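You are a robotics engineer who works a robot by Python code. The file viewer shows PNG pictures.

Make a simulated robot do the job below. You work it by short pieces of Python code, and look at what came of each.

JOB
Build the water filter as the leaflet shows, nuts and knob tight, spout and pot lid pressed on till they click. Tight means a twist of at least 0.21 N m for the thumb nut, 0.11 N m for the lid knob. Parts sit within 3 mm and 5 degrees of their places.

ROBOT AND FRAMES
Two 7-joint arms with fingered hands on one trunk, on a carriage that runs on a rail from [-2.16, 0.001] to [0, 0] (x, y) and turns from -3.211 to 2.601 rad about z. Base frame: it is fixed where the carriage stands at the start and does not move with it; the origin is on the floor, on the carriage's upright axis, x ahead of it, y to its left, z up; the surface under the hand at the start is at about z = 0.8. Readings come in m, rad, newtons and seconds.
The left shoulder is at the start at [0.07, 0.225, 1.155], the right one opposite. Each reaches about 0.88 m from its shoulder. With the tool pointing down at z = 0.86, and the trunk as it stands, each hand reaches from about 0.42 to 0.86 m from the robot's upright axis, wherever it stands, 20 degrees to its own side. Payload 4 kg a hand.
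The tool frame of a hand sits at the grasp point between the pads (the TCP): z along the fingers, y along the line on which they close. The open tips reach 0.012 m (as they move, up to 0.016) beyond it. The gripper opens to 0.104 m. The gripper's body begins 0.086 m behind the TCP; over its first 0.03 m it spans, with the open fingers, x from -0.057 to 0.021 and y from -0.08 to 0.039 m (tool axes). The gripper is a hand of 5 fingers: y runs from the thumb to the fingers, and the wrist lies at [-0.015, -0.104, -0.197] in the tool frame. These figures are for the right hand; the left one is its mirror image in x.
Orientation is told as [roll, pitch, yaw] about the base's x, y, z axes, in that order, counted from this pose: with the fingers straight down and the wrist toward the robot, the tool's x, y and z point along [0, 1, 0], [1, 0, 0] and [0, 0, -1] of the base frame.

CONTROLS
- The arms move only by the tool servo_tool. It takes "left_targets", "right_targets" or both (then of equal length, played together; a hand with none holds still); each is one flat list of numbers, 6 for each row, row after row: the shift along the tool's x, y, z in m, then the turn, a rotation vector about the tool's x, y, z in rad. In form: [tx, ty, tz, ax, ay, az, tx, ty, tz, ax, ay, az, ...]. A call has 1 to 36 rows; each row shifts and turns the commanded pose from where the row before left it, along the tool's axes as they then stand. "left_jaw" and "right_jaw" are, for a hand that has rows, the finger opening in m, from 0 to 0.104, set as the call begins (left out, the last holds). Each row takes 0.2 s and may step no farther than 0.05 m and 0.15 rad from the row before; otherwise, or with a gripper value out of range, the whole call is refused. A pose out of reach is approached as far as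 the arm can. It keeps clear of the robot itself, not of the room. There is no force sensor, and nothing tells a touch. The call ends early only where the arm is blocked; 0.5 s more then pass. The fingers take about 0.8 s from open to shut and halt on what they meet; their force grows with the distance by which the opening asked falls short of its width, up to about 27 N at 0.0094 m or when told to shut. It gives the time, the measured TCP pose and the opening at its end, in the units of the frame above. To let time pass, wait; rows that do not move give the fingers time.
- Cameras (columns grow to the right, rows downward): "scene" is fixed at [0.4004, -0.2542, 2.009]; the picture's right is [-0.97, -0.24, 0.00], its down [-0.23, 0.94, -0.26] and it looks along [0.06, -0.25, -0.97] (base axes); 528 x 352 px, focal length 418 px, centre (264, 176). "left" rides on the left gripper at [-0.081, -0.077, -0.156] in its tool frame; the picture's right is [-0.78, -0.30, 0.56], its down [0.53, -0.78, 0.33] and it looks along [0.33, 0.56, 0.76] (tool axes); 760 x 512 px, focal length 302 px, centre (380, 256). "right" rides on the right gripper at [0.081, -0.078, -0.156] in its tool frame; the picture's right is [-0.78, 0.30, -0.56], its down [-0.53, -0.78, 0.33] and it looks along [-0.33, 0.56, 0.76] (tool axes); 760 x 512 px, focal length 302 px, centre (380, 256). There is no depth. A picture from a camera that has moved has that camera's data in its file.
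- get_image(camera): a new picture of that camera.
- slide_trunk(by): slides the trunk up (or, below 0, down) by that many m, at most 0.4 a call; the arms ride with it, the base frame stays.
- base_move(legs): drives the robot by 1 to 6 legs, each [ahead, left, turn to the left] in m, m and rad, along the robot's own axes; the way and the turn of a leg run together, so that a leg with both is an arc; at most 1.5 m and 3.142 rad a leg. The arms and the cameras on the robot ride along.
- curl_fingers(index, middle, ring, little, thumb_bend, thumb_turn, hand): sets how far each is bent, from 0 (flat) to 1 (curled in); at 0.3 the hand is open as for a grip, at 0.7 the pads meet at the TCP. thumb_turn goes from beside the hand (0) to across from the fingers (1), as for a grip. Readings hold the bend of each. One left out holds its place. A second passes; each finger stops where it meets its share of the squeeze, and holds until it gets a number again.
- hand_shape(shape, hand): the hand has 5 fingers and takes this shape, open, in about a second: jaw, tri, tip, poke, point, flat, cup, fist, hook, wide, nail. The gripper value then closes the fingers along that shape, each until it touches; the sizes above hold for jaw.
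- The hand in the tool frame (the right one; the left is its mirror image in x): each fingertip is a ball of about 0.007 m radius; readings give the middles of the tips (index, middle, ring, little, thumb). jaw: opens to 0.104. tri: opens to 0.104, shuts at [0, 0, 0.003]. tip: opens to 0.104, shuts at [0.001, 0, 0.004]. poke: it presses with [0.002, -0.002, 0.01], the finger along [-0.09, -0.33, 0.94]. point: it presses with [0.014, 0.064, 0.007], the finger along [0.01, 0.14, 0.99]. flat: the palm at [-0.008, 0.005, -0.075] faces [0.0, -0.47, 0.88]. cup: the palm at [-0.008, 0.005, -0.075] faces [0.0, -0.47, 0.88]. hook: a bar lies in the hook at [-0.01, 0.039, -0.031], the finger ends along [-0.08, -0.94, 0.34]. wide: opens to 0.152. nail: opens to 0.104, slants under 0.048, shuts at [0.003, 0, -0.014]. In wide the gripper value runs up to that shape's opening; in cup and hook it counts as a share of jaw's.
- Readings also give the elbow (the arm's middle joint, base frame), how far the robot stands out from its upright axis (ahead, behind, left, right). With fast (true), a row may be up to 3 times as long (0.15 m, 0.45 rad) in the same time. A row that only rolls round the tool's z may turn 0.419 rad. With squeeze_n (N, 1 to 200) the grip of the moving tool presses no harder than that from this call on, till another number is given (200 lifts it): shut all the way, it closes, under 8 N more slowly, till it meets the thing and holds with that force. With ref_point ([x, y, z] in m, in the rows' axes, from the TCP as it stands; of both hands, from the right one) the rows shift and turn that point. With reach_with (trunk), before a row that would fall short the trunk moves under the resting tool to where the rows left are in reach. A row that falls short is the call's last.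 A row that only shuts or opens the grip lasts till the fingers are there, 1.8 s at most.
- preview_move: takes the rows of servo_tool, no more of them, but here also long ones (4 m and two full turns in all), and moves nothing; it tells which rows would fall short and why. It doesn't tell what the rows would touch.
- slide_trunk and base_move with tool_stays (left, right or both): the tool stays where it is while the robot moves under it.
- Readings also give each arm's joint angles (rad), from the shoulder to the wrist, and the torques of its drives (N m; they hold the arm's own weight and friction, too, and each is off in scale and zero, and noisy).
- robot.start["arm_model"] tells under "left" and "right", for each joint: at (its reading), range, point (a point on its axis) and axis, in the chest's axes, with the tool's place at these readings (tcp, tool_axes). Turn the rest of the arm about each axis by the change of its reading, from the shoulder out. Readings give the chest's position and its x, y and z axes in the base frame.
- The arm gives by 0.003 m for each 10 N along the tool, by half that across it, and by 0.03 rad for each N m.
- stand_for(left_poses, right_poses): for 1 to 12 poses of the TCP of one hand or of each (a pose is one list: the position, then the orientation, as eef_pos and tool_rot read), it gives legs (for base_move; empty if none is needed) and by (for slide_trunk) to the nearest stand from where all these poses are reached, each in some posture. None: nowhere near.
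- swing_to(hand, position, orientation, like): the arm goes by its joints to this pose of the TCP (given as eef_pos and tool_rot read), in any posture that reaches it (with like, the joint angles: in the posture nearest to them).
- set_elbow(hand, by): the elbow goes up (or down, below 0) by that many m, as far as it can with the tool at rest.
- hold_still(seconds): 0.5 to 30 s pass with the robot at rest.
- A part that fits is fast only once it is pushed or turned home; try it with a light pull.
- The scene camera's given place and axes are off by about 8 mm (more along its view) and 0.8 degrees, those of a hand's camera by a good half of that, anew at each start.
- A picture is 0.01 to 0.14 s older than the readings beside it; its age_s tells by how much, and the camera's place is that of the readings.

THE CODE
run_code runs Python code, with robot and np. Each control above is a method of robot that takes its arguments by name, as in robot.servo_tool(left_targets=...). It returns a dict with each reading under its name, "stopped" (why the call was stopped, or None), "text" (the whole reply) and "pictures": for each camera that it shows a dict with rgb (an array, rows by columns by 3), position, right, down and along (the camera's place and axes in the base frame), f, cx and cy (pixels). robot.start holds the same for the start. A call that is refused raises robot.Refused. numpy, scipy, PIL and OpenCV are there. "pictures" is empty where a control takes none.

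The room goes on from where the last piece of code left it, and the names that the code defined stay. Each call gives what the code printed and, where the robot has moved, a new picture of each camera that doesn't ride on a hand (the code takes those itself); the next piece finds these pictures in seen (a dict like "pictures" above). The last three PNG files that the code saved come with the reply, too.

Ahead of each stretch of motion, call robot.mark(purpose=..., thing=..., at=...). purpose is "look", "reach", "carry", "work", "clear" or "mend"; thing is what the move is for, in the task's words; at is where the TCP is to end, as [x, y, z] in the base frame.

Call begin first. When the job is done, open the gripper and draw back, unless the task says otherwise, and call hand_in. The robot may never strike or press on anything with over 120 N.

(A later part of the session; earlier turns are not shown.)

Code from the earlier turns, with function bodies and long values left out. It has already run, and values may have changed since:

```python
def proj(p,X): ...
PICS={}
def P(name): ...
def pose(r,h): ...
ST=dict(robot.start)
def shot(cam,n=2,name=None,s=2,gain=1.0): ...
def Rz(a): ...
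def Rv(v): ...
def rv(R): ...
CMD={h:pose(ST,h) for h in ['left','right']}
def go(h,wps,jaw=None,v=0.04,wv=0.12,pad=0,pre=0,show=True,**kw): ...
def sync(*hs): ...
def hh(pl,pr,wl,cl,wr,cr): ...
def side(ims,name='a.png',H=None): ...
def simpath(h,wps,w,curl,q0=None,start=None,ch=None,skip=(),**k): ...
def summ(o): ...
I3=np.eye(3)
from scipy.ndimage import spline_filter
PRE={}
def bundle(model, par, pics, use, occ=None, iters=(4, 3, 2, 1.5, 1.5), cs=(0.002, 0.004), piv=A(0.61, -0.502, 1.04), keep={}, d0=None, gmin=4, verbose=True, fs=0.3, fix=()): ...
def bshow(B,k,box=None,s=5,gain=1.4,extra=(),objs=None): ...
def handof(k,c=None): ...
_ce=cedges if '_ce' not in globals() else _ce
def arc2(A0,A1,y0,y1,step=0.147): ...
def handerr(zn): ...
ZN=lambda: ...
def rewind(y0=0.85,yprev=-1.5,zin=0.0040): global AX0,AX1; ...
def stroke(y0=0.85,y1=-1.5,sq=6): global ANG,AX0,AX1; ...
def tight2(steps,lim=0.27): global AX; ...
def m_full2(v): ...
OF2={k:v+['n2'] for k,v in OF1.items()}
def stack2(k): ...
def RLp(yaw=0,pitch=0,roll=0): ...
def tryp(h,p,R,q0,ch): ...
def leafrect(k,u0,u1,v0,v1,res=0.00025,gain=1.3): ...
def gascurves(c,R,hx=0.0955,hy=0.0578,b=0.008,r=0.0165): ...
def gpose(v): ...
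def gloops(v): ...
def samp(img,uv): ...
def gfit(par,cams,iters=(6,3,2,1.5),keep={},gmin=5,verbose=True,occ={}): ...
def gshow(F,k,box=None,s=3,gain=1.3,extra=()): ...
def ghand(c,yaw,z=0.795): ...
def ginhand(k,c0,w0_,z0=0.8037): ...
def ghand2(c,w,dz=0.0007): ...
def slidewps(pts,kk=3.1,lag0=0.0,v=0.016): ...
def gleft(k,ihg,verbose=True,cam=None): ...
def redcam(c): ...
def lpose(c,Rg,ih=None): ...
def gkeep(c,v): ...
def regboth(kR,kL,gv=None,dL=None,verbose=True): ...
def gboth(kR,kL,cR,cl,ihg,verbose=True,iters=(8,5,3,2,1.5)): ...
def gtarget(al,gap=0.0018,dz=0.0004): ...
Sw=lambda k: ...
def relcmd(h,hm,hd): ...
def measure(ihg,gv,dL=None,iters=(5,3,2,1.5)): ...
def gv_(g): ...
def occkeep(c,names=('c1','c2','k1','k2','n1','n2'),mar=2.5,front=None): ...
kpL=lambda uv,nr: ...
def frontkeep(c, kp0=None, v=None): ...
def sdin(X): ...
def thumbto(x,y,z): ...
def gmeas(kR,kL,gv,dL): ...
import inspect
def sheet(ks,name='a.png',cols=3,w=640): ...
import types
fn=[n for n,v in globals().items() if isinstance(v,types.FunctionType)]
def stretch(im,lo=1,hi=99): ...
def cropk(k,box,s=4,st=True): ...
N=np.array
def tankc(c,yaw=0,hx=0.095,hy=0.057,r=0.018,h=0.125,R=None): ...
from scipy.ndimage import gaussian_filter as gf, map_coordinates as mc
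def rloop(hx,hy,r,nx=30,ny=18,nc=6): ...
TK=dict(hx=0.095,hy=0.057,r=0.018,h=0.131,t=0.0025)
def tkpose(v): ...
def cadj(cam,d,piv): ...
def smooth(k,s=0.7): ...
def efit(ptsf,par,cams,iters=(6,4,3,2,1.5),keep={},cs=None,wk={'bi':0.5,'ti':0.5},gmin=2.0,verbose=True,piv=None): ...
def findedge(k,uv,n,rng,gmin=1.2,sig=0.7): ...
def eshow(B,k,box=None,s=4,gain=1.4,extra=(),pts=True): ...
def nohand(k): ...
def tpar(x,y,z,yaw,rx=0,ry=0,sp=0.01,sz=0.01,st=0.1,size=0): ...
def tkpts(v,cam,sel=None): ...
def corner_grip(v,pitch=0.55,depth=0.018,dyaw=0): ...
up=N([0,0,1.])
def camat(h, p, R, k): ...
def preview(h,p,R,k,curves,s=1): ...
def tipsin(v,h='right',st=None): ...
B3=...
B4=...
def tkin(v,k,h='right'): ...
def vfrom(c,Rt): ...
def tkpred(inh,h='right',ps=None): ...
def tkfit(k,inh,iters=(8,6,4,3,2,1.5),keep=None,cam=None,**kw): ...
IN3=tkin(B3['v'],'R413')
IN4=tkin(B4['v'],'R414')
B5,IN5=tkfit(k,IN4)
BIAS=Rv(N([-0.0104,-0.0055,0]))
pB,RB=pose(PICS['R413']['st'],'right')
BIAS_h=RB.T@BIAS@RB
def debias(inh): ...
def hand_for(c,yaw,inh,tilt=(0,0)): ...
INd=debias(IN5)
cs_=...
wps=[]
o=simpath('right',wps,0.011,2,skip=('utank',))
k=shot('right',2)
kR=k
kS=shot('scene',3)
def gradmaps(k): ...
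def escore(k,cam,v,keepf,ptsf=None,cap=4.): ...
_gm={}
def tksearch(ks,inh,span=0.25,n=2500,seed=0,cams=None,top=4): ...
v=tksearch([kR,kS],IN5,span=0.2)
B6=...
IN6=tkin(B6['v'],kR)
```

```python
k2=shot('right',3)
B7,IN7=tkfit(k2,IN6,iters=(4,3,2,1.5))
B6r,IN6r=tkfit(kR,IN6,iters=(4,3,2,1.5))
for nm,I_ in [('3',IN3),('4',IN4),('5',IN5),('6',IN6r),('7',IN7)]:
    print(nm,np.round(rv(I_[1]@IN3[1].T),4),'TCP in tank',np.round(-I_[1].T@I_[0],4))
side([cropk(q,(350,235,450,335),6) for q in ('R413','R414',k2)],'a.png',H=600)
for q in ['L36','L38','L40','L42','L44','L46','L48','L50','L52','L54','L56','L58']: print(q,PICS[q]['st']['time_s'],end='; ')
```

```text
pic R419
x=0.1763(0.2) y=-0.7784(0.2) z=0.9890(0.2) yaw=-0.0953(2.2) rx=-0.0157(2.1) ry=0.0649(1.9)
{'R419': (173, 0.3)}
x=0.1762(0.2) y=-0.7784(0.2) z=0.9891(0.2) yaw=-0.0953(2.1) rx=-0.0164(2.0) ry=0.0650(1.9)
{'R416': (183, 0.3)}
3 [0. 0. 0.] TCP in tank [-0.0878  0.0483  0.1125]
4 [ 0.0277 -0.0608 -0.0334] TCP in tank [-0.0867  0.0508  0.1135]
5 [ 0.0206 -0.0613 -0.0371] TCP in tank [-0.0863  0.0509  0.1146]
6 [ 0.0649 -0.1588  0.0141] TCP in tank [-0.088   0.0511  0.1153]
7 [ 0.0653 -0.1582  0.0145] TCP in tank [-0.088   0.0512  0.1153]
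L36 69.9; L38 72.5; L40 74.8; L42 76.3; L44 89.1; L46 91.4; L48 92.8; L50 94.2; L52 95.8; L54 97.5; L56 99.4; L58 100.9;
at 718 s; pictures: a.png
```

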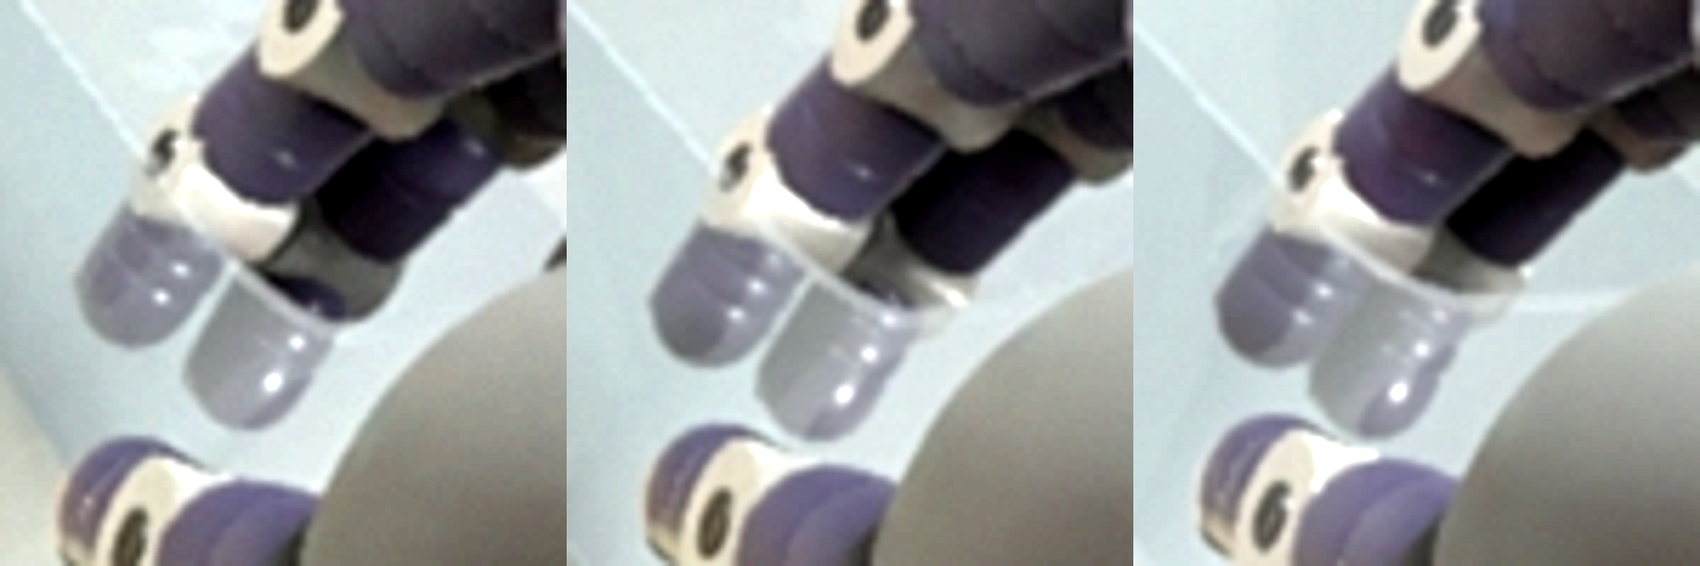

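```python
INd=debias(IN7)
cs_=[([0.19,-0.755,1.02],-0.08,0.02,0.6),([0.25,-0.70,1.07],-0.05,0.032,0.2),([0.38,-0.615,1.11],-0.03,0.036,0),([0.55,-0.525,1.11],-0.022,0.036,0),([0.595,-0.507,1.11],-0.022,0.024,0),([0.6087,-0.502,1.105],-0.022,0.013,0)]
wps=[]
for c,y,v_,f in cs_:
    p,R=hand_for(c,y,INd,(-0.005*f,0.07*f)); wps.append((p,R,v_))
o=simpath('right',wps,0.011,2,skip=('utank',)); summ(o)
print(np.round([e[2] for e in o[::3]],2))
pl,Rl=pose(ST,'left'); print(hh((pl,Rl),(wps[-1][0],wps[-1][1]),0.017,2,0.01,2), hh((pl,Rl),(wps[-1][0]-up*0.135,wps[-1][1]),0.017,2,0.01,2))
```

```text
n 21 min clear (148, 'thumb', 'nutA') maxerr 0.0 max dq 0.23 q4max 2.22 end q [ 1.55  0.5  -0.97  1.75  0.42 -1.63  1.1 ] el [ 0.15 -0.51  1.14] min el z 1.102
[[ 1.18  2.13 -1.05  2.08  1.29 -0.48  0.67]
 [ 1.18  2.05 -0.85  2.17  1.25 -0.67  0.82]
 [ 1.09  1.76 -0.53  2.22  1.1  -1.03  0.99]
 [ 1.22  1.18 -0.43  2.2   0.85 -1.57  0.93]
 [ 1.39  0.88 -0.67  2.1   0.63 -1.69  0.99]
 [ 1.5   0.64 -0.86  1.92  0.49 -1.69  1.06]
 [ 1.54  0.53 -0.94  1.79  0.44 -1.65  1.09]]
[(214, 'thumb', 'thumb'), (216, 'thumb', 'index'), (221, 'little', 'thumb'), (227, 'little', 'index')] [(146, 'thumb', 'index'), (153, 'middle', 'index'), (154, 'thumb', 'thumb'), (157, 'middle', 'thumb')]
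at 718 s; pictures: none, as the robot has not moved
```

```python
r=go('right',wps,pad=1)
print(np.round(N(ST['right_fingertips']).reshape(5,3)[[0,1,4]],3))
kR=shot('right',3,name='r.png',s=2); kL=shot('left',3,name='l.png',s=2); kS=shot('scene',3)
```

```text
right t 723.1 pos [ 0.5221 -0.4518  1.2198] err mm [ 0.5 -3.5  0.5] rot err [ 0.     0.002 -0.005] w 0.009 
  q [1.499, 0.471, -0.894, 1.747, 0.372, -1.651, 1.044] el [0.1566, -0.501, 1.1227] chest z 1.1358 
  tq [18.47, 1.15, 6.04, 1.85, -1.32, 1.29, 0.1]
[[ 0.007  0.012  0.004]
 [-0.01   0.01   0.003]
 [ 0.002 -0.008  0.002]]
pic R420
pic L421
pic S422
at 723 s; pictures: scene, r.png, l.png
```

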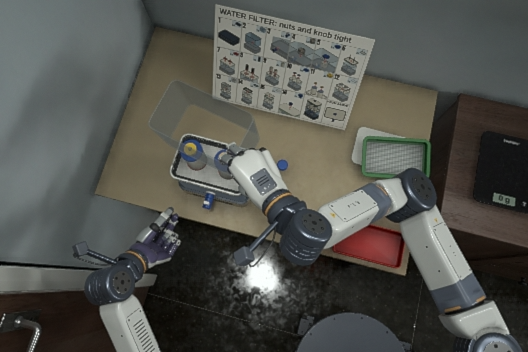

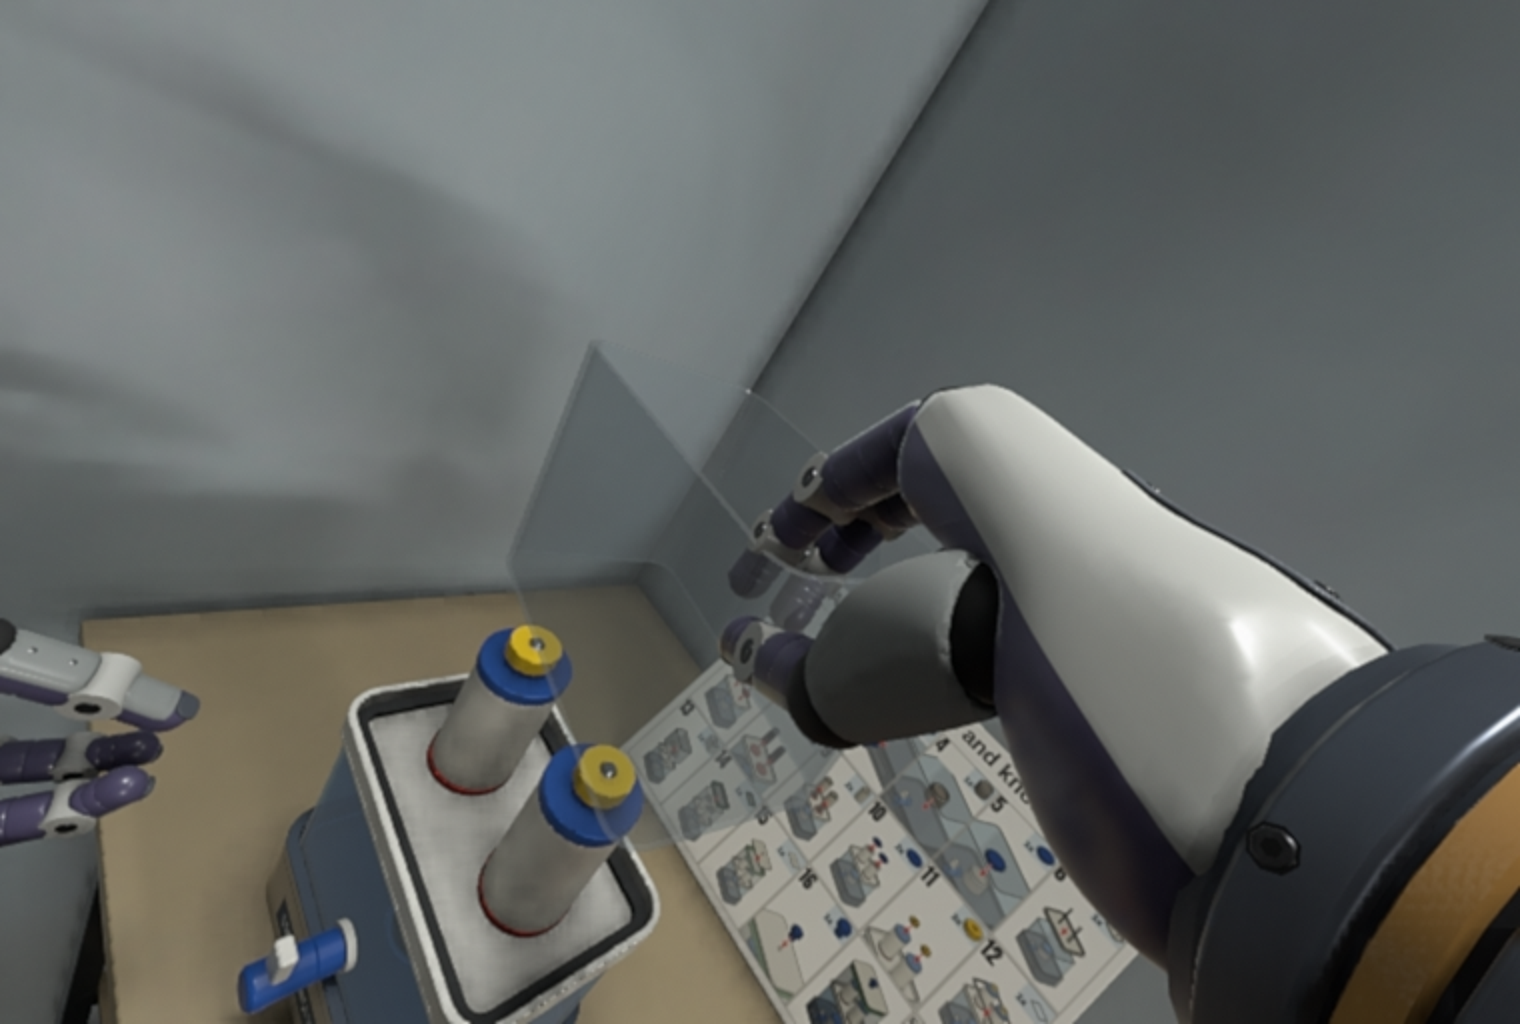

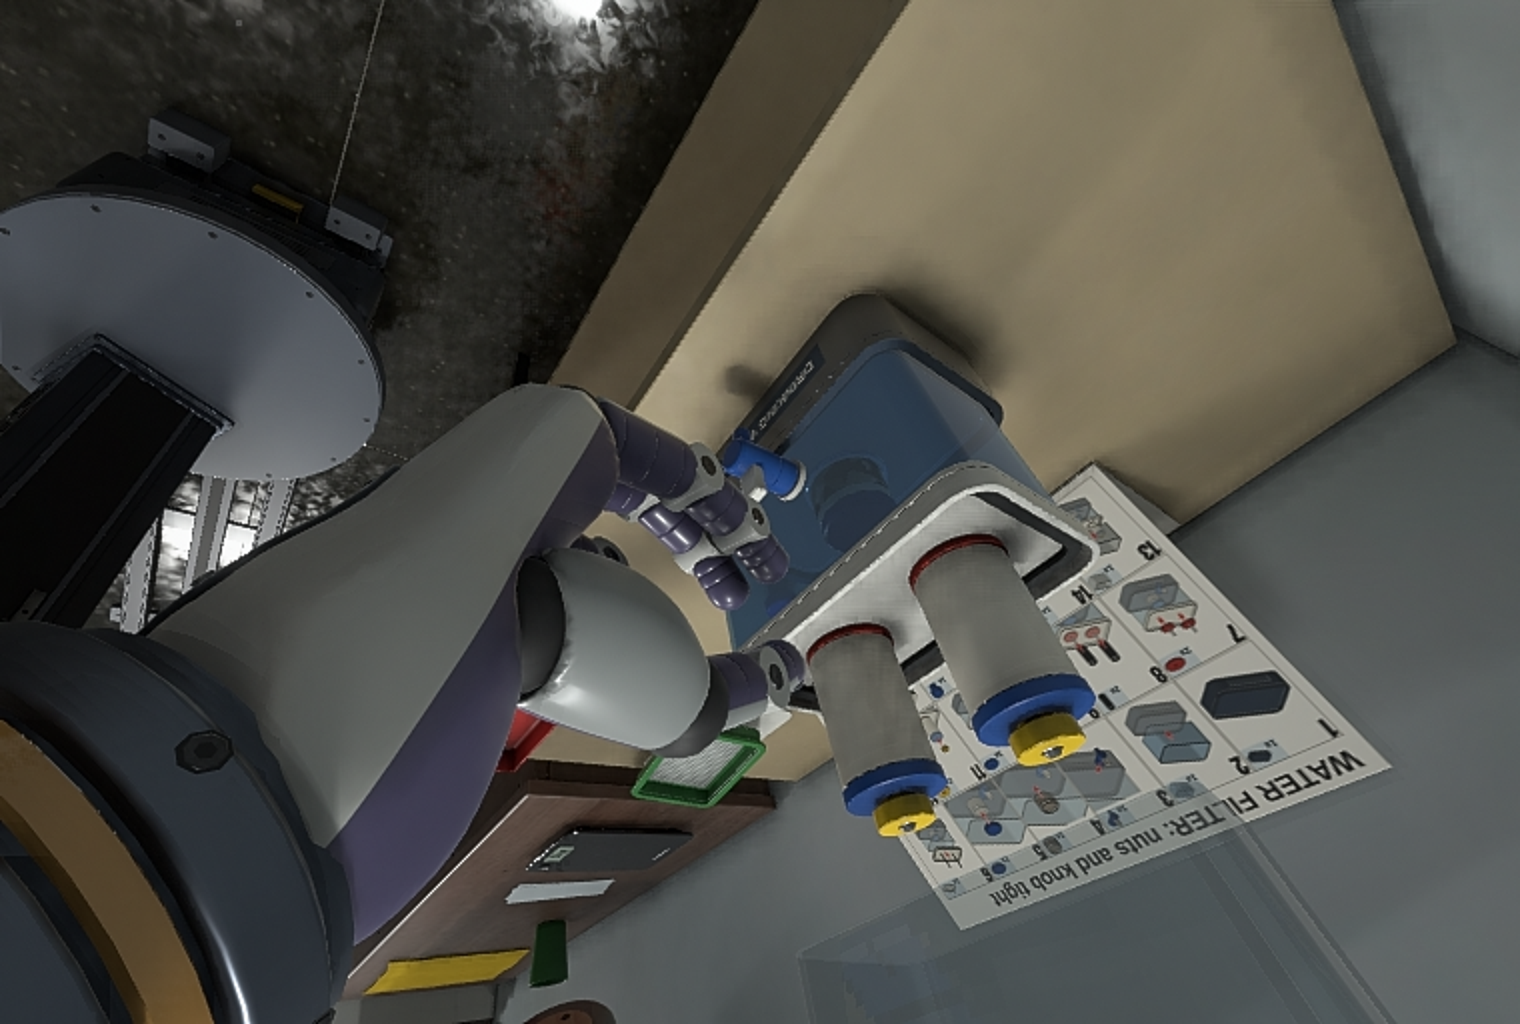

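```python
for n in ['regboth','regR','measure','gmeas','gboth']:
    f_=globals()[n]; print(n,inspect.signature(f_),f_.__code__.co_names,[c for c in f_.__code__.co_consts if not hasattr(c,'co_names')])
print(OF2 if not callable(OF2) else 'fn')
print(m_full2(dict(kz=1.0477)).keys() if isinstance(m_full2(dict(kz=1.0477)),dict) else type(m_full2(dict(kz=1.0477))))
```

```text
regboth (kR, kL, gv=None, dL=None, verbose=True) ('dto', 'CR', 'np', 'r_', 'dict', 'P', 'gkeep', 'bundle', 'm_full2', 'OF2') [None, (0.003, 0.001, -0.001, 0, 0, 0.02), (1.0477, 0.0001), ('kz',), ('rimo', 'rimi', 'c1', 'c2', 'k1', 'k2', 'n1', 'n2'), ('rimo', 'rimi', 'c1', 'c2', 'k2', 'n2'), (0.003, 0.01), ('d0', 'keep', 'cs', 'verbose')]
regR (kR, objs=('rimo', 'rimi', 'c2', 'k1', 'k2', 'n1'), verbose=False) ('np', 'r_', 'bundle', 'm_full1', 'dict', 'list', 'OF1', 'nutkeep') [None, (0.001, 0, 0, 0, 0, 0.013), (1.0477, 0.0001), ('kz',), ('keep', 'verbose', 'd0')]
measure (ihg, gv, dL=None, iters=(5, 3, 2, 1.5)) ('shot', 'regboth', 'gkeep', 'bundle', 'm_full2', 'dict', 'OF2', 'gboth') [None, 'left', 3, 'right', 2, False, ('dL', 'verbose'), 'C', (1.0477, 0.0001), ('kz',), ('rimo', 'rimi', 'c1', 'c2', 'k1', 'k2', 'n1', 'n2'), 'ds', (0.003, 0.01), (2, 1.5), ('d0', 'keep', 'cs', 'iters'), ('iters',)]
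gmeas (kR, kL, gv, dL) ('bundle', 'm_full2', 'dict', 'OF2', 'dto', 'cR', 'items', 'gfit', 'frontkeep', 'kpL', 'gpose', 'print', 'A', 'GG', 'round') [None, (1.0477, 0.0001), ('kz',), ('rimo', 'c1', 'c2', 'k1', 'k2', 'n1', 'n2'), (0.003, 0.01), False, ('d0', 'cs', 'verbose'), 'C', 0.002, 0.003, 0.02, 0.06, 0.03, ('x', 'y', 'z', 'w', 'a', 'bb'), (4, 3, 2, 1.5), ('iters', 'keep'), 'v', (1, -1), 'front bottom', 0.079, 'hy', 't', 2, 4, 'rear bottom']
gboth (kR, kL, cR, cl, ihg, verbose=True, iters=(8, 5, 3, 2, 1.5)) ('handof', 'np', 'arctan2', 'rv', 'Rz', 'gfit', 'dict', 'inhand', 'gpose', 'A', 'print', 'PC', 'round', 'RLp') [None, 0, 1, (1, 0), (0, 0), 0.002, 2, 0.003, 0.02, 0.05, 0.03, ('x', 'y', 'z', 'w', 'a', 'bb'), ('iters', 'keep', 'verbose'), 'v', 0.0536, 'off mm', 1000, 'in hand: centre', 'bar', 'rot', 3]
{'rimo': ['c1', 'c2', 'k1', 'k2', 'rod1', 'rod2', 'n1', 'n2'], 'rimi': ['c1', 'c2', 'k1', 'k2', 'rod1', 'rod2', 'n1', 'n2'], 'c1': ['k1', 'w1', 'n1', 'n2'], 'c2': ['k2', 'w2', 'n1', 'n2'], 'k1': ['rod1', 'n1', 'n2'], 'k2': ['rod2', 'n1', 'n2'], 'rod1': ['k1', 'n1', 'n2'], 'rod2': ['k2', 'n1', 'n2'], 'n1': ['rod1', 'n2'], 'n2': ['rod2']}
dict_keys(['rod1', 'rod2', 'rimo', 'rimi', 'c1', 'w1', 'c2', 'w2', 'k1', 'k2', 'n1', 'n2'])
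at 723 s; pictures: none, as the robot has not moved
```

```python
PK=dict(kz=(1.0477,1e-4))
def regs(kR,kL,dR=None,dL=None,objs=('rimo','c1','c2','k1','k2','n1','n2'),iters=(4,3,2,1.5,1.5),verbose=False):
    d0={kR:N([0.001,0.001,-0.001,0,0,0.022]) if dR is None else dR, kL:N([0.003,0.001,-0.001,0,0,0.022]) if dL is None else dL}
    B=bundle(m_full2,PK,[kR,kL],{kR:list(objs),kL:list(objs)},OF2,d0=d0,cs=(0.004,0.015),iters=iters,verbose=verbose)
    return B
BS=regs(kR,kL,verbose=True,iters=(6,4,3,2,1.5,1.5)); print(BS['ds'])
side([bshow(BS,kR,s=3),bshow(BS,kL,s=3)],'b.png',H=800)
```

```text
Traceback (most recent call last):
  File "code390", line 7, in <module>
    BS=regs(kR,kL,verbose=True,iters=(6,4,3,2,1.5,1.5)); print(BS['ds'])
  File "code390", line 5, in regs
    B=bundle(m_full2,PK,[kR,kL],{kR:list(objs),kL:list(objs)},OF2,d0=d0,cs=(0.004,0.015),iters=iters,verbose=verbose)
  File "code205", line 6, in edgefn
    return _ce(pre(k),pts,nr,w,SGN.get((k,n),SGN.get(n,0)))
               ~~~^^^
TypeError: 'numpy.ndarray' object is not callable
at 723 s; pictures: none, as the robot has not moved
```

```python
print([n for n in fn if not isinstance(globals().get(n),types.FunctionType)])
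import gc,dis
c=[o_ for o_ in gc.get_objects() if isinstance(o_,types.FunctionType) and o_.__name__=='pre']; print(c)
for n,v_ in list(globals().items()):
    if isinstance(v_,dict) and v_ and all(isinstance(q,str) and q in PICS for q in list(v_)[:5]) and len(v_)>20 and n!='PICS':
        e=next(iter(v_.values())); print(n,len(v_),type(e),getattr(e,'shape',None) or (len(e) if hasattr(e,'__len__') else None))
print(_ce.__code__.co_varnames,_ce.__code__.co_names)
```

```text
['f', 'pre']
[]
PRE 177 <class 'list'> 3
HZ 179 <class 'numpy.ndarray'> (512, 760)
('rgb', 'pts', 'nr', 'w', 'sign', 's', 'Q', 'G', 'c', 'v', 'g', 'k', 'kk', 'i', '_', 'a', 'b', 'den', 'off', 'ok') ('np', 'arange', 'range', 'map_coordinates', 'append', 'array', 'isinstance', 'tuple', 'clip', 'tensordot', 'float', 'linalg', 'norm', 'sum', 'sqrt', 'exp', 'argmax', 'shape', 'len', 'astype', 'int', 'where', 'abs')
at 723 s; pictures: none, as the robot has not moved
```

```python
kk='R404' if 'R404' in PRE else list(PRE)[-1]; a=PRE[kk][0]; b=PICS[kk]['rgb'][...,0].astype(float)
for nm,x in [('spl',spline_filter(b,3,mode='nearest')),('splm',spline_filter(b,3))]+[(f'g{s}',spline_filter(gf(b,s),3,mode='nearest')) for s in (0.4,0.5,0.6,0.7,0.8)]:
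    print(nm,np.abs(a-x)[20:-20,20:-20].max())
```

```text
spl 46.023164140446596
splm 46.023164140446596
g0.4 34.21063167524835
g0.5 15.957464300273699
g0.6 7.183587058534613e-11
g0.7 12.258028303317275
g0.8 22.122001956060302
at 723 s; pictures: none, as the robot has not moved
```

```python
def pre(k):
    if k not in PRE: PRE[k]=[spline_filter(gf(PICS[k]['rgb'][...,i].astype(float),0.6),3,mode='nearest') for i in range(3)]
    return PRE[k]
KEEPFN={n:globals()[n] for n in fn if isinstance(globals().get(n),types.FunctionType)}
BS=regs(kR,kL,verbose=True,iters=(6,4,3,2,1.5,1.5)); print(BS['ds'])
side([bshow(BS,kR,s=3),bshow(BS,kL,s=3)],'b.png',H=800)
```

```text
kz=1.0476±0.0001
{'R420': [-0.6, 1.1, -0.4, -1.6, 1.6, 20.3], 'L421': [2.2, 2.1, -1.8, 5.7, -1.2, 23.3]} [('R420', 'rimo', 127, 0.08), ('R420', 'c1', 38, 0.16), ('R420', 'c2', 32, 0.21), ('R420', 'k1', 82, 0.16), ('R420', 'k2', 70, 0.25), ('R420', 'n1', 66, 0.19), ('R420', 'n2', 54, 0.14), ('L421', 'rimo', 119, 0.1), ('L421', 'c1', 71, 0.2), ('L421', 'c2', 77, 0.11), ('L421', 'k1', 64, 0.25), ('L421', 'k2', 76, 0.19), ('L421', 'n1', 40, 0.27), ('L421', 'n2', 49, 0.26)]
{'R420': array([-0.0006,  0.0011, -0.0004, -0.0016,  0.0016,  0.0203]), 'L421': array([ 0.0022,  0.0021, -0.0018,  0.0057, -0.0012,  0.0233])}
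Traceback (most recent call last):
  File "code393", line 7, in <module>
    side([bshow(BS,kR,s=3),bshow(BS,kL,s=3)],'b.png',H=800)
          ~~~~~^^^^^^^^^^^
  File "code192", line 76, in bshow
    uv=np.vstack([proj(c,M[n]) for n in objs]);box=(max(0,int(uv[:,0].min())-12),max(0,int(uv[:,1].min())-12),min(760,int(uv[:,0].max())+12),min(512,int(uv[:,1].max())+12));s=min(12,900/max(box[2]-box[0],box[3]-box[1]))
                                        ^^^^
TypeError: 'NoneType' object is not iterable
at 723 s; pictures: none, as the robot has not moved
```

```python
def tkboth(kR,kL,BS,inh,search=False,iters=(5,4,3,2,1.5),kS=None,keepx={}):
    cams={kR:BS['C'][kR],kL:BS['C'][kL]}
    hp=handof(kR,cams[kR])
    v=vfrom(hp[0]+hp[1]@inh[0],hp[1]@inh[1])
    kf={q:(lambda X,uv,K,a=nohand(q),b=keepx.get(q): a(X,uv,K)&(b(X,uv,K) if b else True)) for q in cams}
    B=efit(tkpts,tpar(v['x'],v['y'],v['z'],v['yaw'],v['rx'],v['ry']),cams,keep=kf,iters=iters,cs={kL:(0.0005,0.002)})
    c,Rt=tkpose(B['v']); inh=(hp[1].T@(c-hp[0]),hp[1].T@Rt)
    cor=N([[sx*0.088,sy*0.05,0] for sx,sy in [(-1,1),(1,1),(1,-1),(-1,-1)]])
    off=(cor@Rt.T+c)-(cor+N([0.6087,-0.502,0.9678]))
    print('bottom corners vs seat (mm) near(-x,+y),(+x,+y),(+x,-y),(-x,-y):\n',np.round(off*1e3,1))
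    print('in hand rot',np.round(rv(inh[1]@IN3[1].T),3),'TCP in tank',np.round(-inh[1].T@inh[0],4))
    return B,inh,hp
v=tksearch([kR,kS],IN7,span=0.12,n=1200); IN8=tkin(v,kR)
B9,IN9,hp=tkboth(kR,kL,BS,IN8)
side([eshow(B9,kR,s=3.5),eshow(B9,kL,s=3)],'a.png',H=700)
```

```text
1281 [-0.031 -0.149  0.099 -0.    -0.     0.003]
1234 [-0.024 -0.158  0.087  0.002  0.001  0.003]
1226 [-0.049 -0.148  0.081 -0.001 -0.002  0.   ]
1222 [-0.04  -0.167  0.093  0.004  0.     0.001]
x=0.5947(0.2) y=-0.5242(0.2) z=1.1049(0.2) yaw=-0.1810(1.9) rx=-0.0741(1.4) ry=0.0404(1.7)
{'R420': (176, 0.22), 'L421': (121, 0.17)}
L421 [-0.0018  0.0003  0.      0.0004 -0.0022 -0.0012]
bottom corners vs seat (mm) near(-x,+y),(+x,+y),(+x,-y),(-x,-y):
 [[ -3.5  -7.2 136.9]
 [ -6.6 -39.1 129.8]
 [-24.4 -37.2 137.2]
 [-21.3  -5.3 144.3]]
in hand rot [ 0.054 -0.318  0.12 ] TCP in tank [-0.0896  0.0496  0.1153]
at 723 s; pictures: a.png
```

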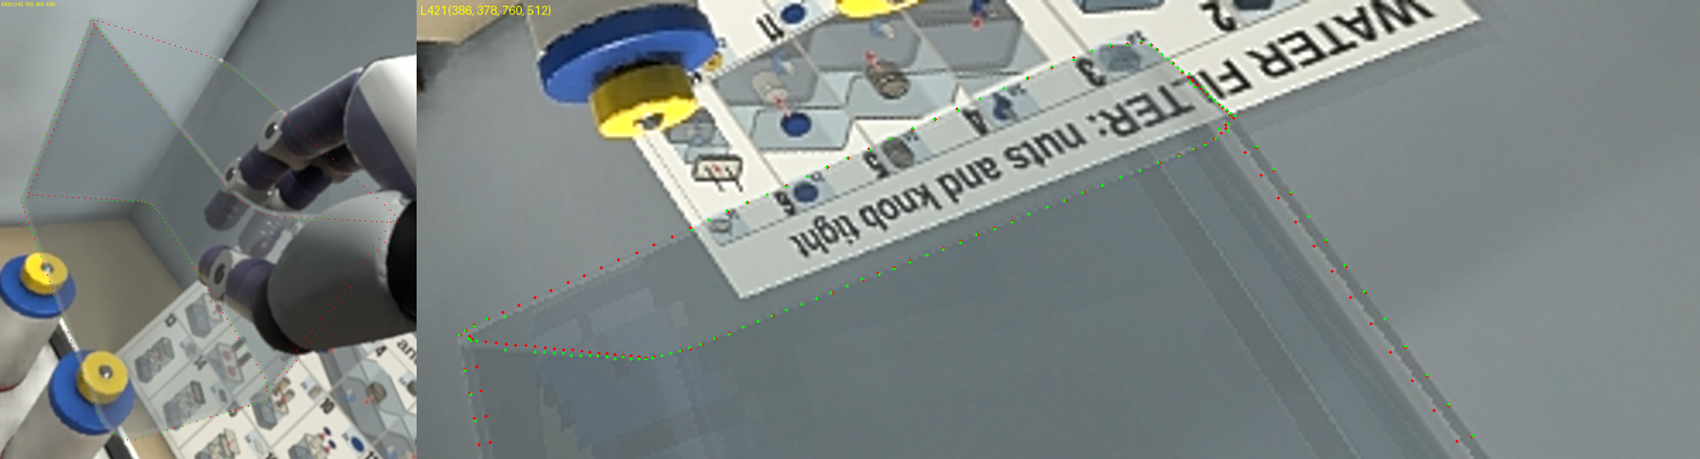

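```python
def comoff(hR,hp_,inh):
    com=hR@(inh[0]+inh[1]@N([0,0,TK['h']/2])); y=hR[:,1]; n_=np.cross(y,up); n_/=np.linalg.norm(n_); return com@n_
for nm,I_ in [('3',IN3),('5',IN5),('7',IN7),('9',IN9)]:
    p_,R_=hand_for([0.6087,-0.502,0.99],0,I_); print(nm,round(comoff(R_,p_,I_),4),np.round(R_[:,1],3),np.round(R_[:,2],3))
print('now',comoff(hp[1],hp[0],IN9))
def creep(inh,a): M=Rv(N([0,-a,0.55*a])); return M@inh[0],M@inh[1]
def totank(hp,goals):
    return [relcmd('right',hp,hand_for(c,y,I_,t))+(v_,0.07) for c,y,I_,t,v_ in goals]
sync('right')
x_=relcmd('right',hp,hp); print(type(x_),x_[0],CMD['right'][0])
wps=totank(hp,[([0.606,-0.506,1.10],-0.02,creep(IN9,0.005),(0,0),0.008),([0.6087,-0.502,1.075],0,creep(IN9,0.01),(0,0),0.015),([0.6087,-0.502,1.005],0,creep(IN9,0.02),(0,0),0.022),([0.6087,-0.502,0.992],0,creep(IN9,0.022),(0,0),0.013)])
o=simpath('right',wps,0.009,2,skip=('utank',)); summ(o)
```

```text
3 -0.0277 [ 0.609 -0.606  0.511] [ 0.362 -0.361 -0.86 ]
5 -0.0291 [ 0.575 -0.625  0.527] [ 0.418 -0.33  -0.847]
7 -0.0247 [ 0.591 -0.574  0.567] [ 0.507 -0.282 -0.814]
9 -0.0147 [ 0.655 -0.498  0.569] [ 0.587 -0.14  -0.798]
now -0.0046684442448205925
<class 'tuple'> [ 0.5221 -0.4518  1.2198] [ 0.5221 -0.4518  1.2198]
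n 10 min clear (49, 'middle', 'nutA') maxerr 0.0 max dq 0.06 q4max 1.92 end q [ 1.17  0.65 -0.84  1.92  0.37 -1.31  1.1 ] el [ 0.09 -0.53  1.04] min el z 1.038
at 723 s; pictures: none, as the robot has not moved
```

```python
wps=totank(hp,[([0.606,-0.506,1.10],-0.02,creep(IN9,0.005),(0,0),0.008),([0.6087,-0.502,1.075],0,creep(IN9,0.015),(0,0),0.015),([0.6087,-0.502,1.005],0,creep(IN9,0.03),(0,0),0.022),([0.6087,-0.502,0.992],0,creep(IN9,0.035),(0,0),0.013)])
r=go('right',wps,pad=0)
def look(inh,BS,search=True,span=0.07):
    kR=shot('right',3); kL=shot('left',3)
    ds=list(BS['ds'].values())
    B=regs(kR,kL,ds[0],ds[1],iters=(3,2,1.5,1.5)); print({q:np.round(d_*1e3,1) for q,d_ in B['ds'].items()})
    if search:
        hp=handof(kR,B['C'][kR]); p,R=pose(PICS[kR]['st'],'right'); M=R@hp[1].T
        # cameras expressed in the frame of the right hand's reading
        cams={}
        for q in (kR,kL):
            c=dict(B['C'][q]); c['position']=p+M@(N(c['position'])-hp[0])
            for a in ('right','down','along'): c[a]=M@N(c[a])
            cams[q]=c
        v=tksearch([kR,kL],inh,span=span,n=700,cams=cams,top=2); inh=tkin(v,kR)
    BT,inh,hp=tkboth(kR,kL,B,inh,iters=(3,2,1.5))
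    return kR,kL,B,BT,inh,hp
kR,kL,BS,BT,INH,hp=look(creep(IN9,0.035),BS)
side([eshow(BT,kR,s=3.5),eshow(BT,kL,s=3)],'a.png',H=900)
```

```text
right t 725.7 pos [ 0.5201 -0.4511  1.1085] err mm [0.6 0.8 1.1] rot err [ 0.003 -0.002  0.001] w 0.0082 
  q [1.178, 0.654, -0.845, 1.922, 0.389, -1.293, 1.105] el [0.0878, -0.5294, 1.0342] chest z 1.131 
  tq [18.13, 2.12, 6.92, 2.59, -1.16, 1.28, 0.0]
pic R423
pic L424
{'R423': array([ 1. ,  1.1, -1.8,  0.2,  1.4, 22.8]), 'L424': array([ 2.1,  1.7, -2. ,  5.9,  0.3, 21.8])}
1184 [ 0.045  0.035 -0.083  0.002  0.002 -0.   ]
1176 [ 0.047  0.032 -0.079  0.002  0.001 -0.   ]
x=0.6114(0.2) y=-0.4913(0.2) z=0.9900(0.2) yaw=0.1097(2.0) rx=-0.0056(2.0) ry=0.0284(1.7)
{'R423': (177, 0.5), 'L424': (176, 0.28)}
L424 [-0.001  -0.0001  0.0008 -0.001  -0.0037 -0.0006]
bottom corners vs seat (mm) near(-x,+y),(+x,+y),(+x,-y),(-x,-y):
 [[-2.2  0.8 24.4]
 [-3.3 20.  19.4]
 [ 7.6 20.6 20. ]
 [ 8.7  1.4 25. ]]
in hand rot [ 0.083 -0.317  0.034] TCP in tank [-0.09    0.0483  0.1136]
at 726 s; pictures: scene, a.png
```

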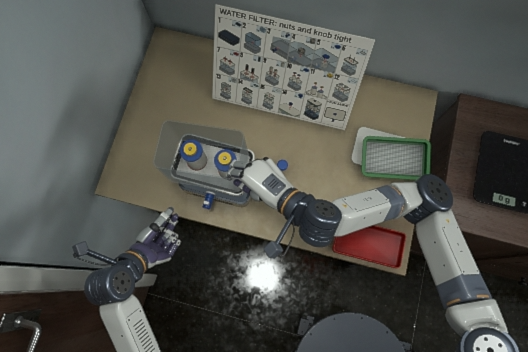

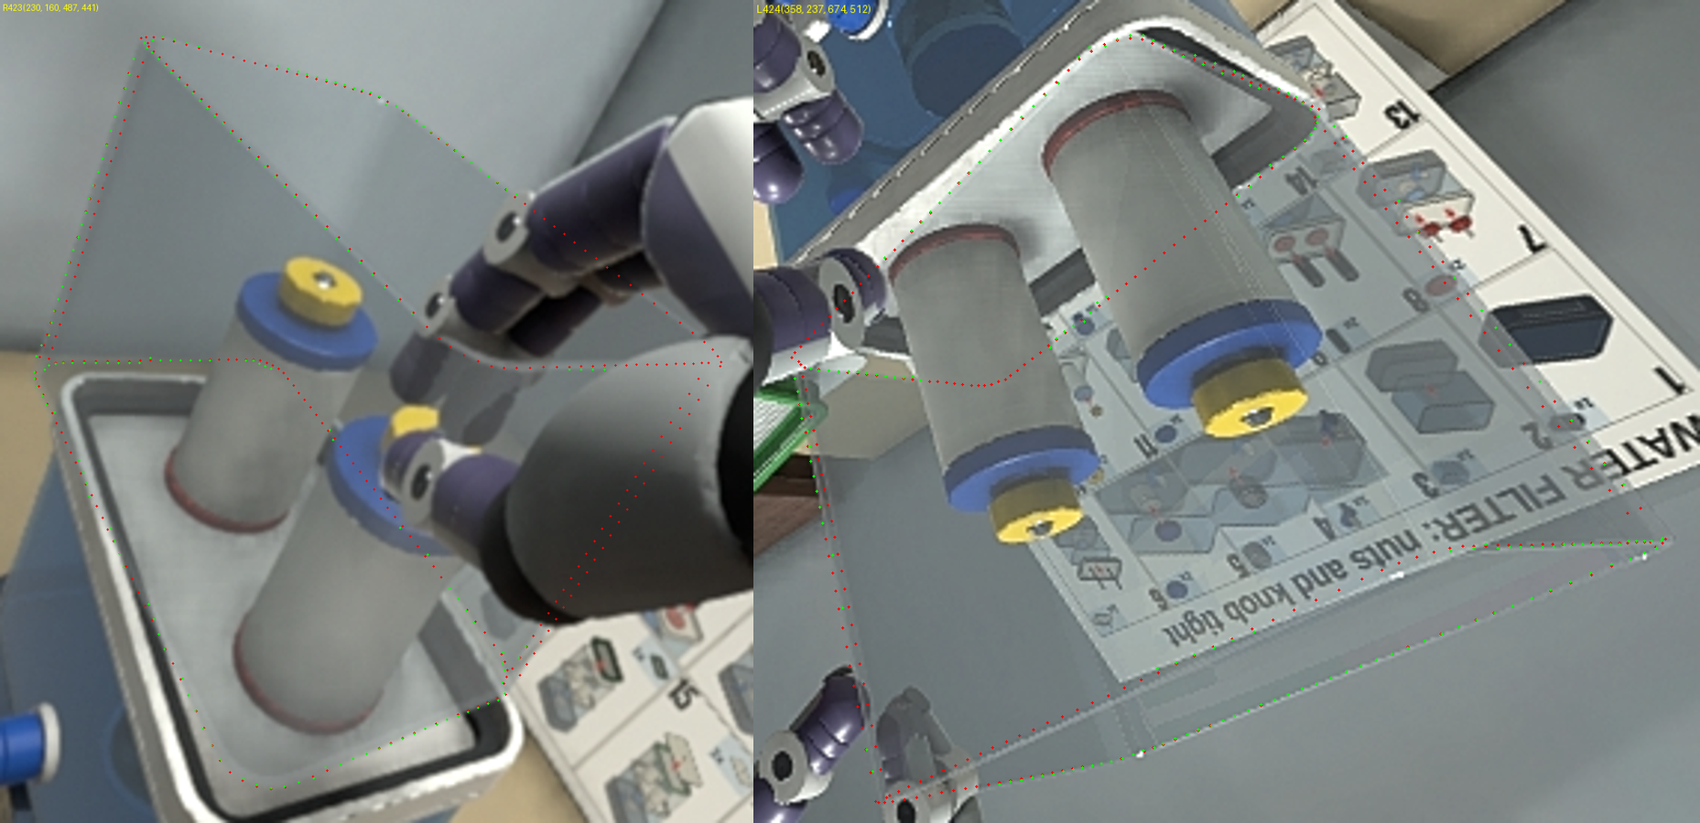

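```python
kR,kL,BS,BT,INH,hp=look(INH,BS,search=False)
print(np.round(N(ST['right_fingertips']).reshape(5,3)[[0,1,4]],3))
eshow(BT,kL,s=5).save('a.png')
```

```text
pic R425
pic L426
{'R425': array([ 0.9,  1.1, -1.7,  0.3,  1.5, 22.9]), 'L426': array([ 2. ,  1.7, -2. ,  5.8,  0.4, 21.7])}
x=0.6108(0.2) y=-0.4906(0.2) z=0.9907(0.2) yaw=0.1101(2.0) rx=0.0030(1.6) ry=0.0311(1.7)
{'R425': (155, 0.23), 'L426': (192, 0.25)}
L426 [-0.0002 -0.      0.001  -0.0004 -0.0007 -0.0003]
bottom corners vs seat (mm) near(-x,+y),(+x,+y),(+x,-y),(-x,-y):
 [[-2.8  1.5 25.8]
 [-4.  20.8 20.3]
 [ 7.  21.4 20. ]
 [ 8.2  2.1 25.5]]
in hand rot [ 0.09  -0.313  0.037] TCP in tank [-0.0898  0.0485  0.1122]
[[ 0.008  0.012  0.003]
 [-0.007  0.01   0.003]
 [ 0.001 -0.007  0.002]]
at 726 s; pictures: a.png
```

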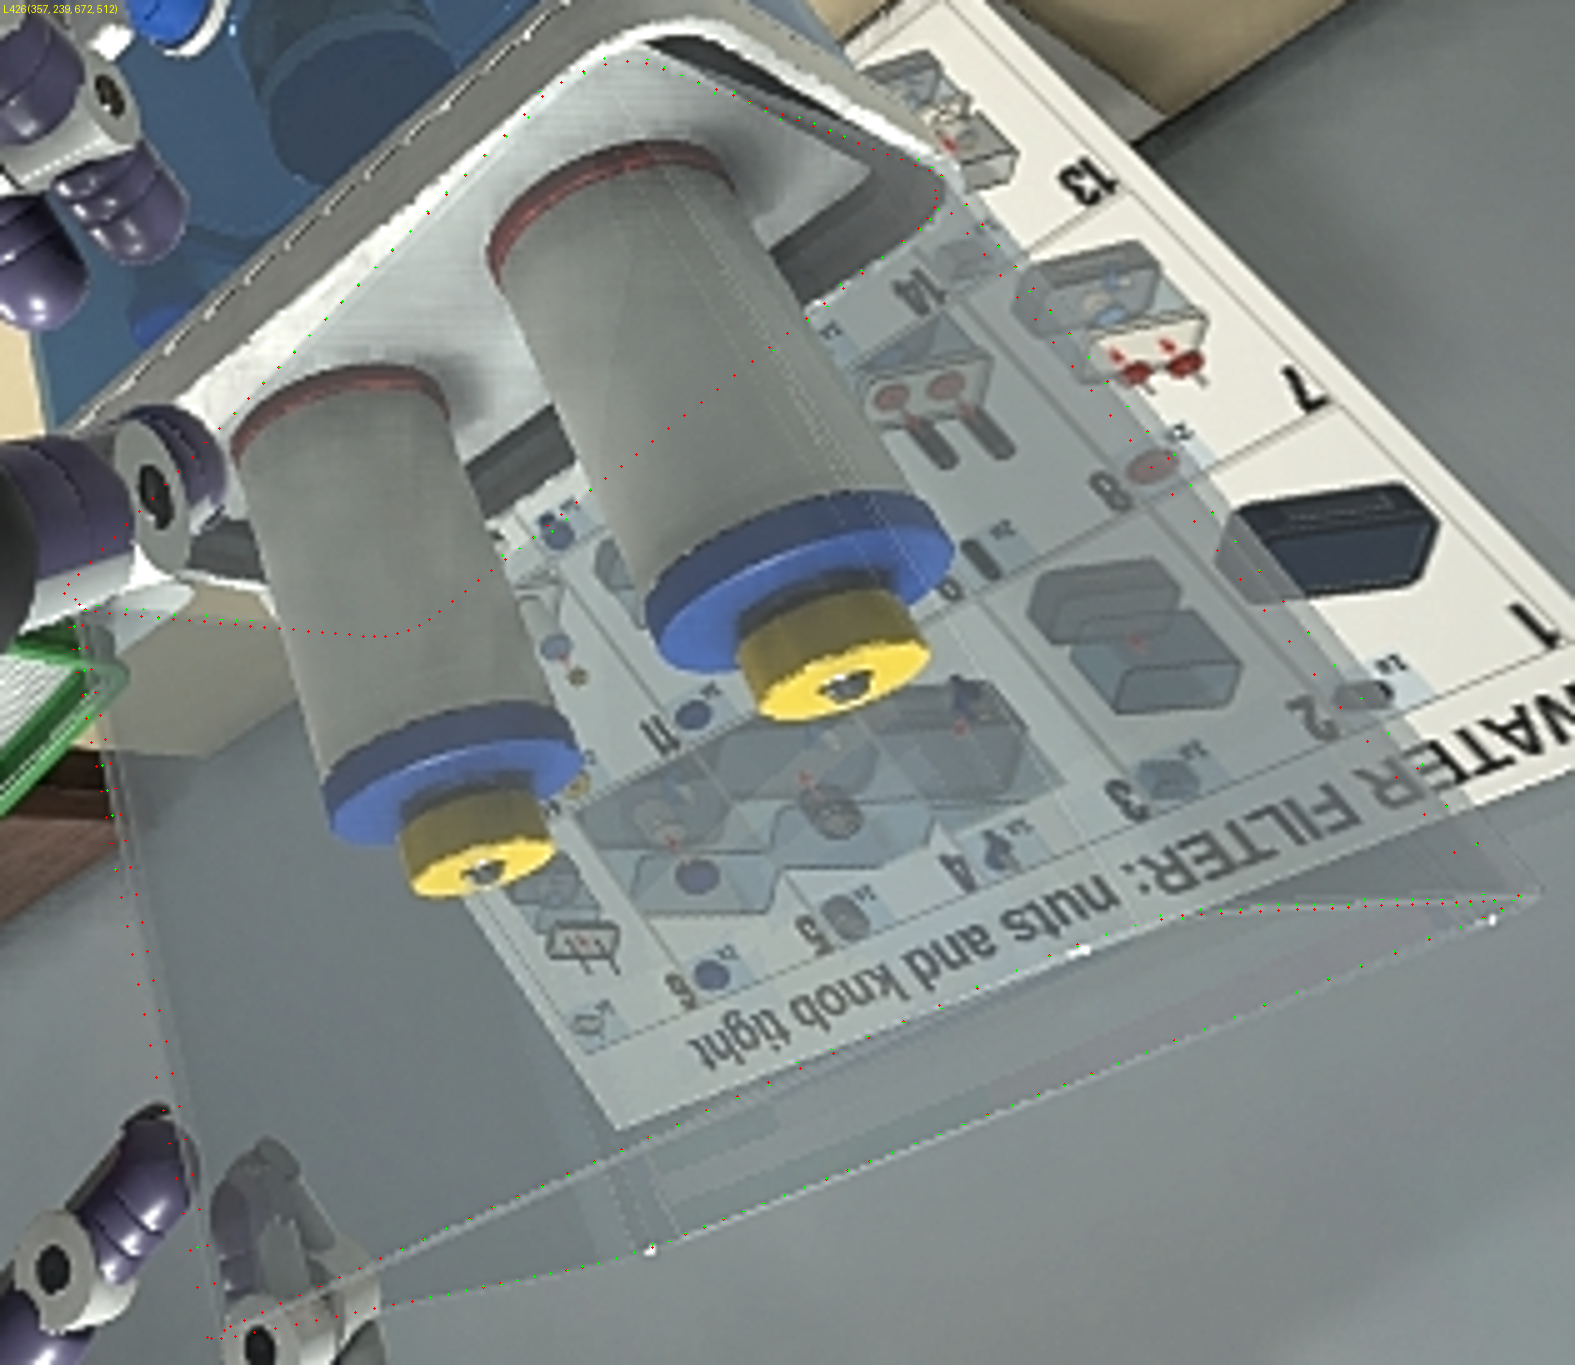

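```python
def notbehind(cam):
    o_=N(cam['position'])
    def f_(X,uv,K):
        ok=np.ones(len(X),bool); s=np.linspace(0.02,0.6,60)
        Q=X[:,None,:]+s[None,:,None]*(o_-X)[:,None,:]
        for c in ((0.5654,-0.502),(0.652,-0.502)):
            rr_=np.hypot(Q[...,0]-c[0],Q[...,1]-c[1])
            ok&=~(((rr_<0.029)&(Q[...,2]<1.058)&(Q[...,2]>0.96))|((rr_<0.017)&(Q[...,2]<1.069)&(Q[...,2]>1.0))).any(1)
        # hidden by the plate's rim
        s=np.linspace(0.002,0.08,40); Q=X[:,None,:]+s[None,:,None]*(o_-X)[:,None,:]
        d=np.abs(Q[...,:2]-N([0.6087,-0.502]))-N([0.0988-0.0197,0.061-0.0197]); sd=np.linalg.norm(np.maximum(d,0),axis=-1)+np.minimum(d.max(-1),0)-0.0197
        ok&=~((np.abs(sd)<0.0025)&(Q[...,2]<0.976)).any(1)
        return ok
    return f_
cams={kR:BS['C'][kR],kL:BS['C'][kL]}
kf={q:(lambda X,uv,K,a=nohand(q),b=notbehind(cams[q]): a(X,uv,K)&b(X,uv,K)) for q in cams}
v=BT['v']
for dx,dy in [(0,0),(0.002,-0.0015),(0.003,-0.002)]:
    B=efit(tkpts,tpar(v['x']+dx,v['y']+dy,v['z'],v['yaw'],v['rx'],v['ry'],size=0.002),cams,keep=kf,iters=(2,2,1.5,1.5),cs={kL:(0.0005,0.002)})
eshow(B,kL,s=5).save('a.png'); eshow(B,kR,s=5).save('b.png')
```

```text
x=0.6111(0.3) y=-0.4904(0.3) z=0.9899(0.4) yaw=0.1127(1.9) rx=0.0010(1.7) ry=0.0312(1.5) hx=0.0945(0.2) hy=0.0564(0.3) r=0.0159(0.6) h=0.1342(0.3)
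{'R425': (145, 0.22), 'L426': (201, 0.17)}
L426 [-0.      0.0007  0.0012 -0.0019 -0.0006 -0.0002]
x=0.6139(0.3) y=-0.4910(0.3) z=0.9909(0.4) yaw=0.1098(1.8) rx=0.0078(2.0) ry=0.0334(1.8) hx=0.0947(0.2) hy=0.0555(0.3) r=0.0130(0.6) h=0.1331(0.3)
{'R425': (128, 0.22), 'L426': (200, 0.26)}
L426 [ 0.0002 -0.0003  0.0008 -0.002   0.0011  0.0016]
x=0.6140(0.3) y=-0.4912(0.3) z=0.9909(0.4) yaw=0.1090(1.9) rx=0.0020(2.0) ry=0.0329(1.8) hx=0.0947(0.2) hy=0.0555(0.3) r=0.0131(0.6) h=0.1329(0.3)
{'R425': (131, 0.18), 'L426': (199, 0.25)}
L426 [ 0.0002 -0.0003  0.0009 -0.0011  0.0005  0.0011]
at 726 s; pictures: a.png, b.png
```

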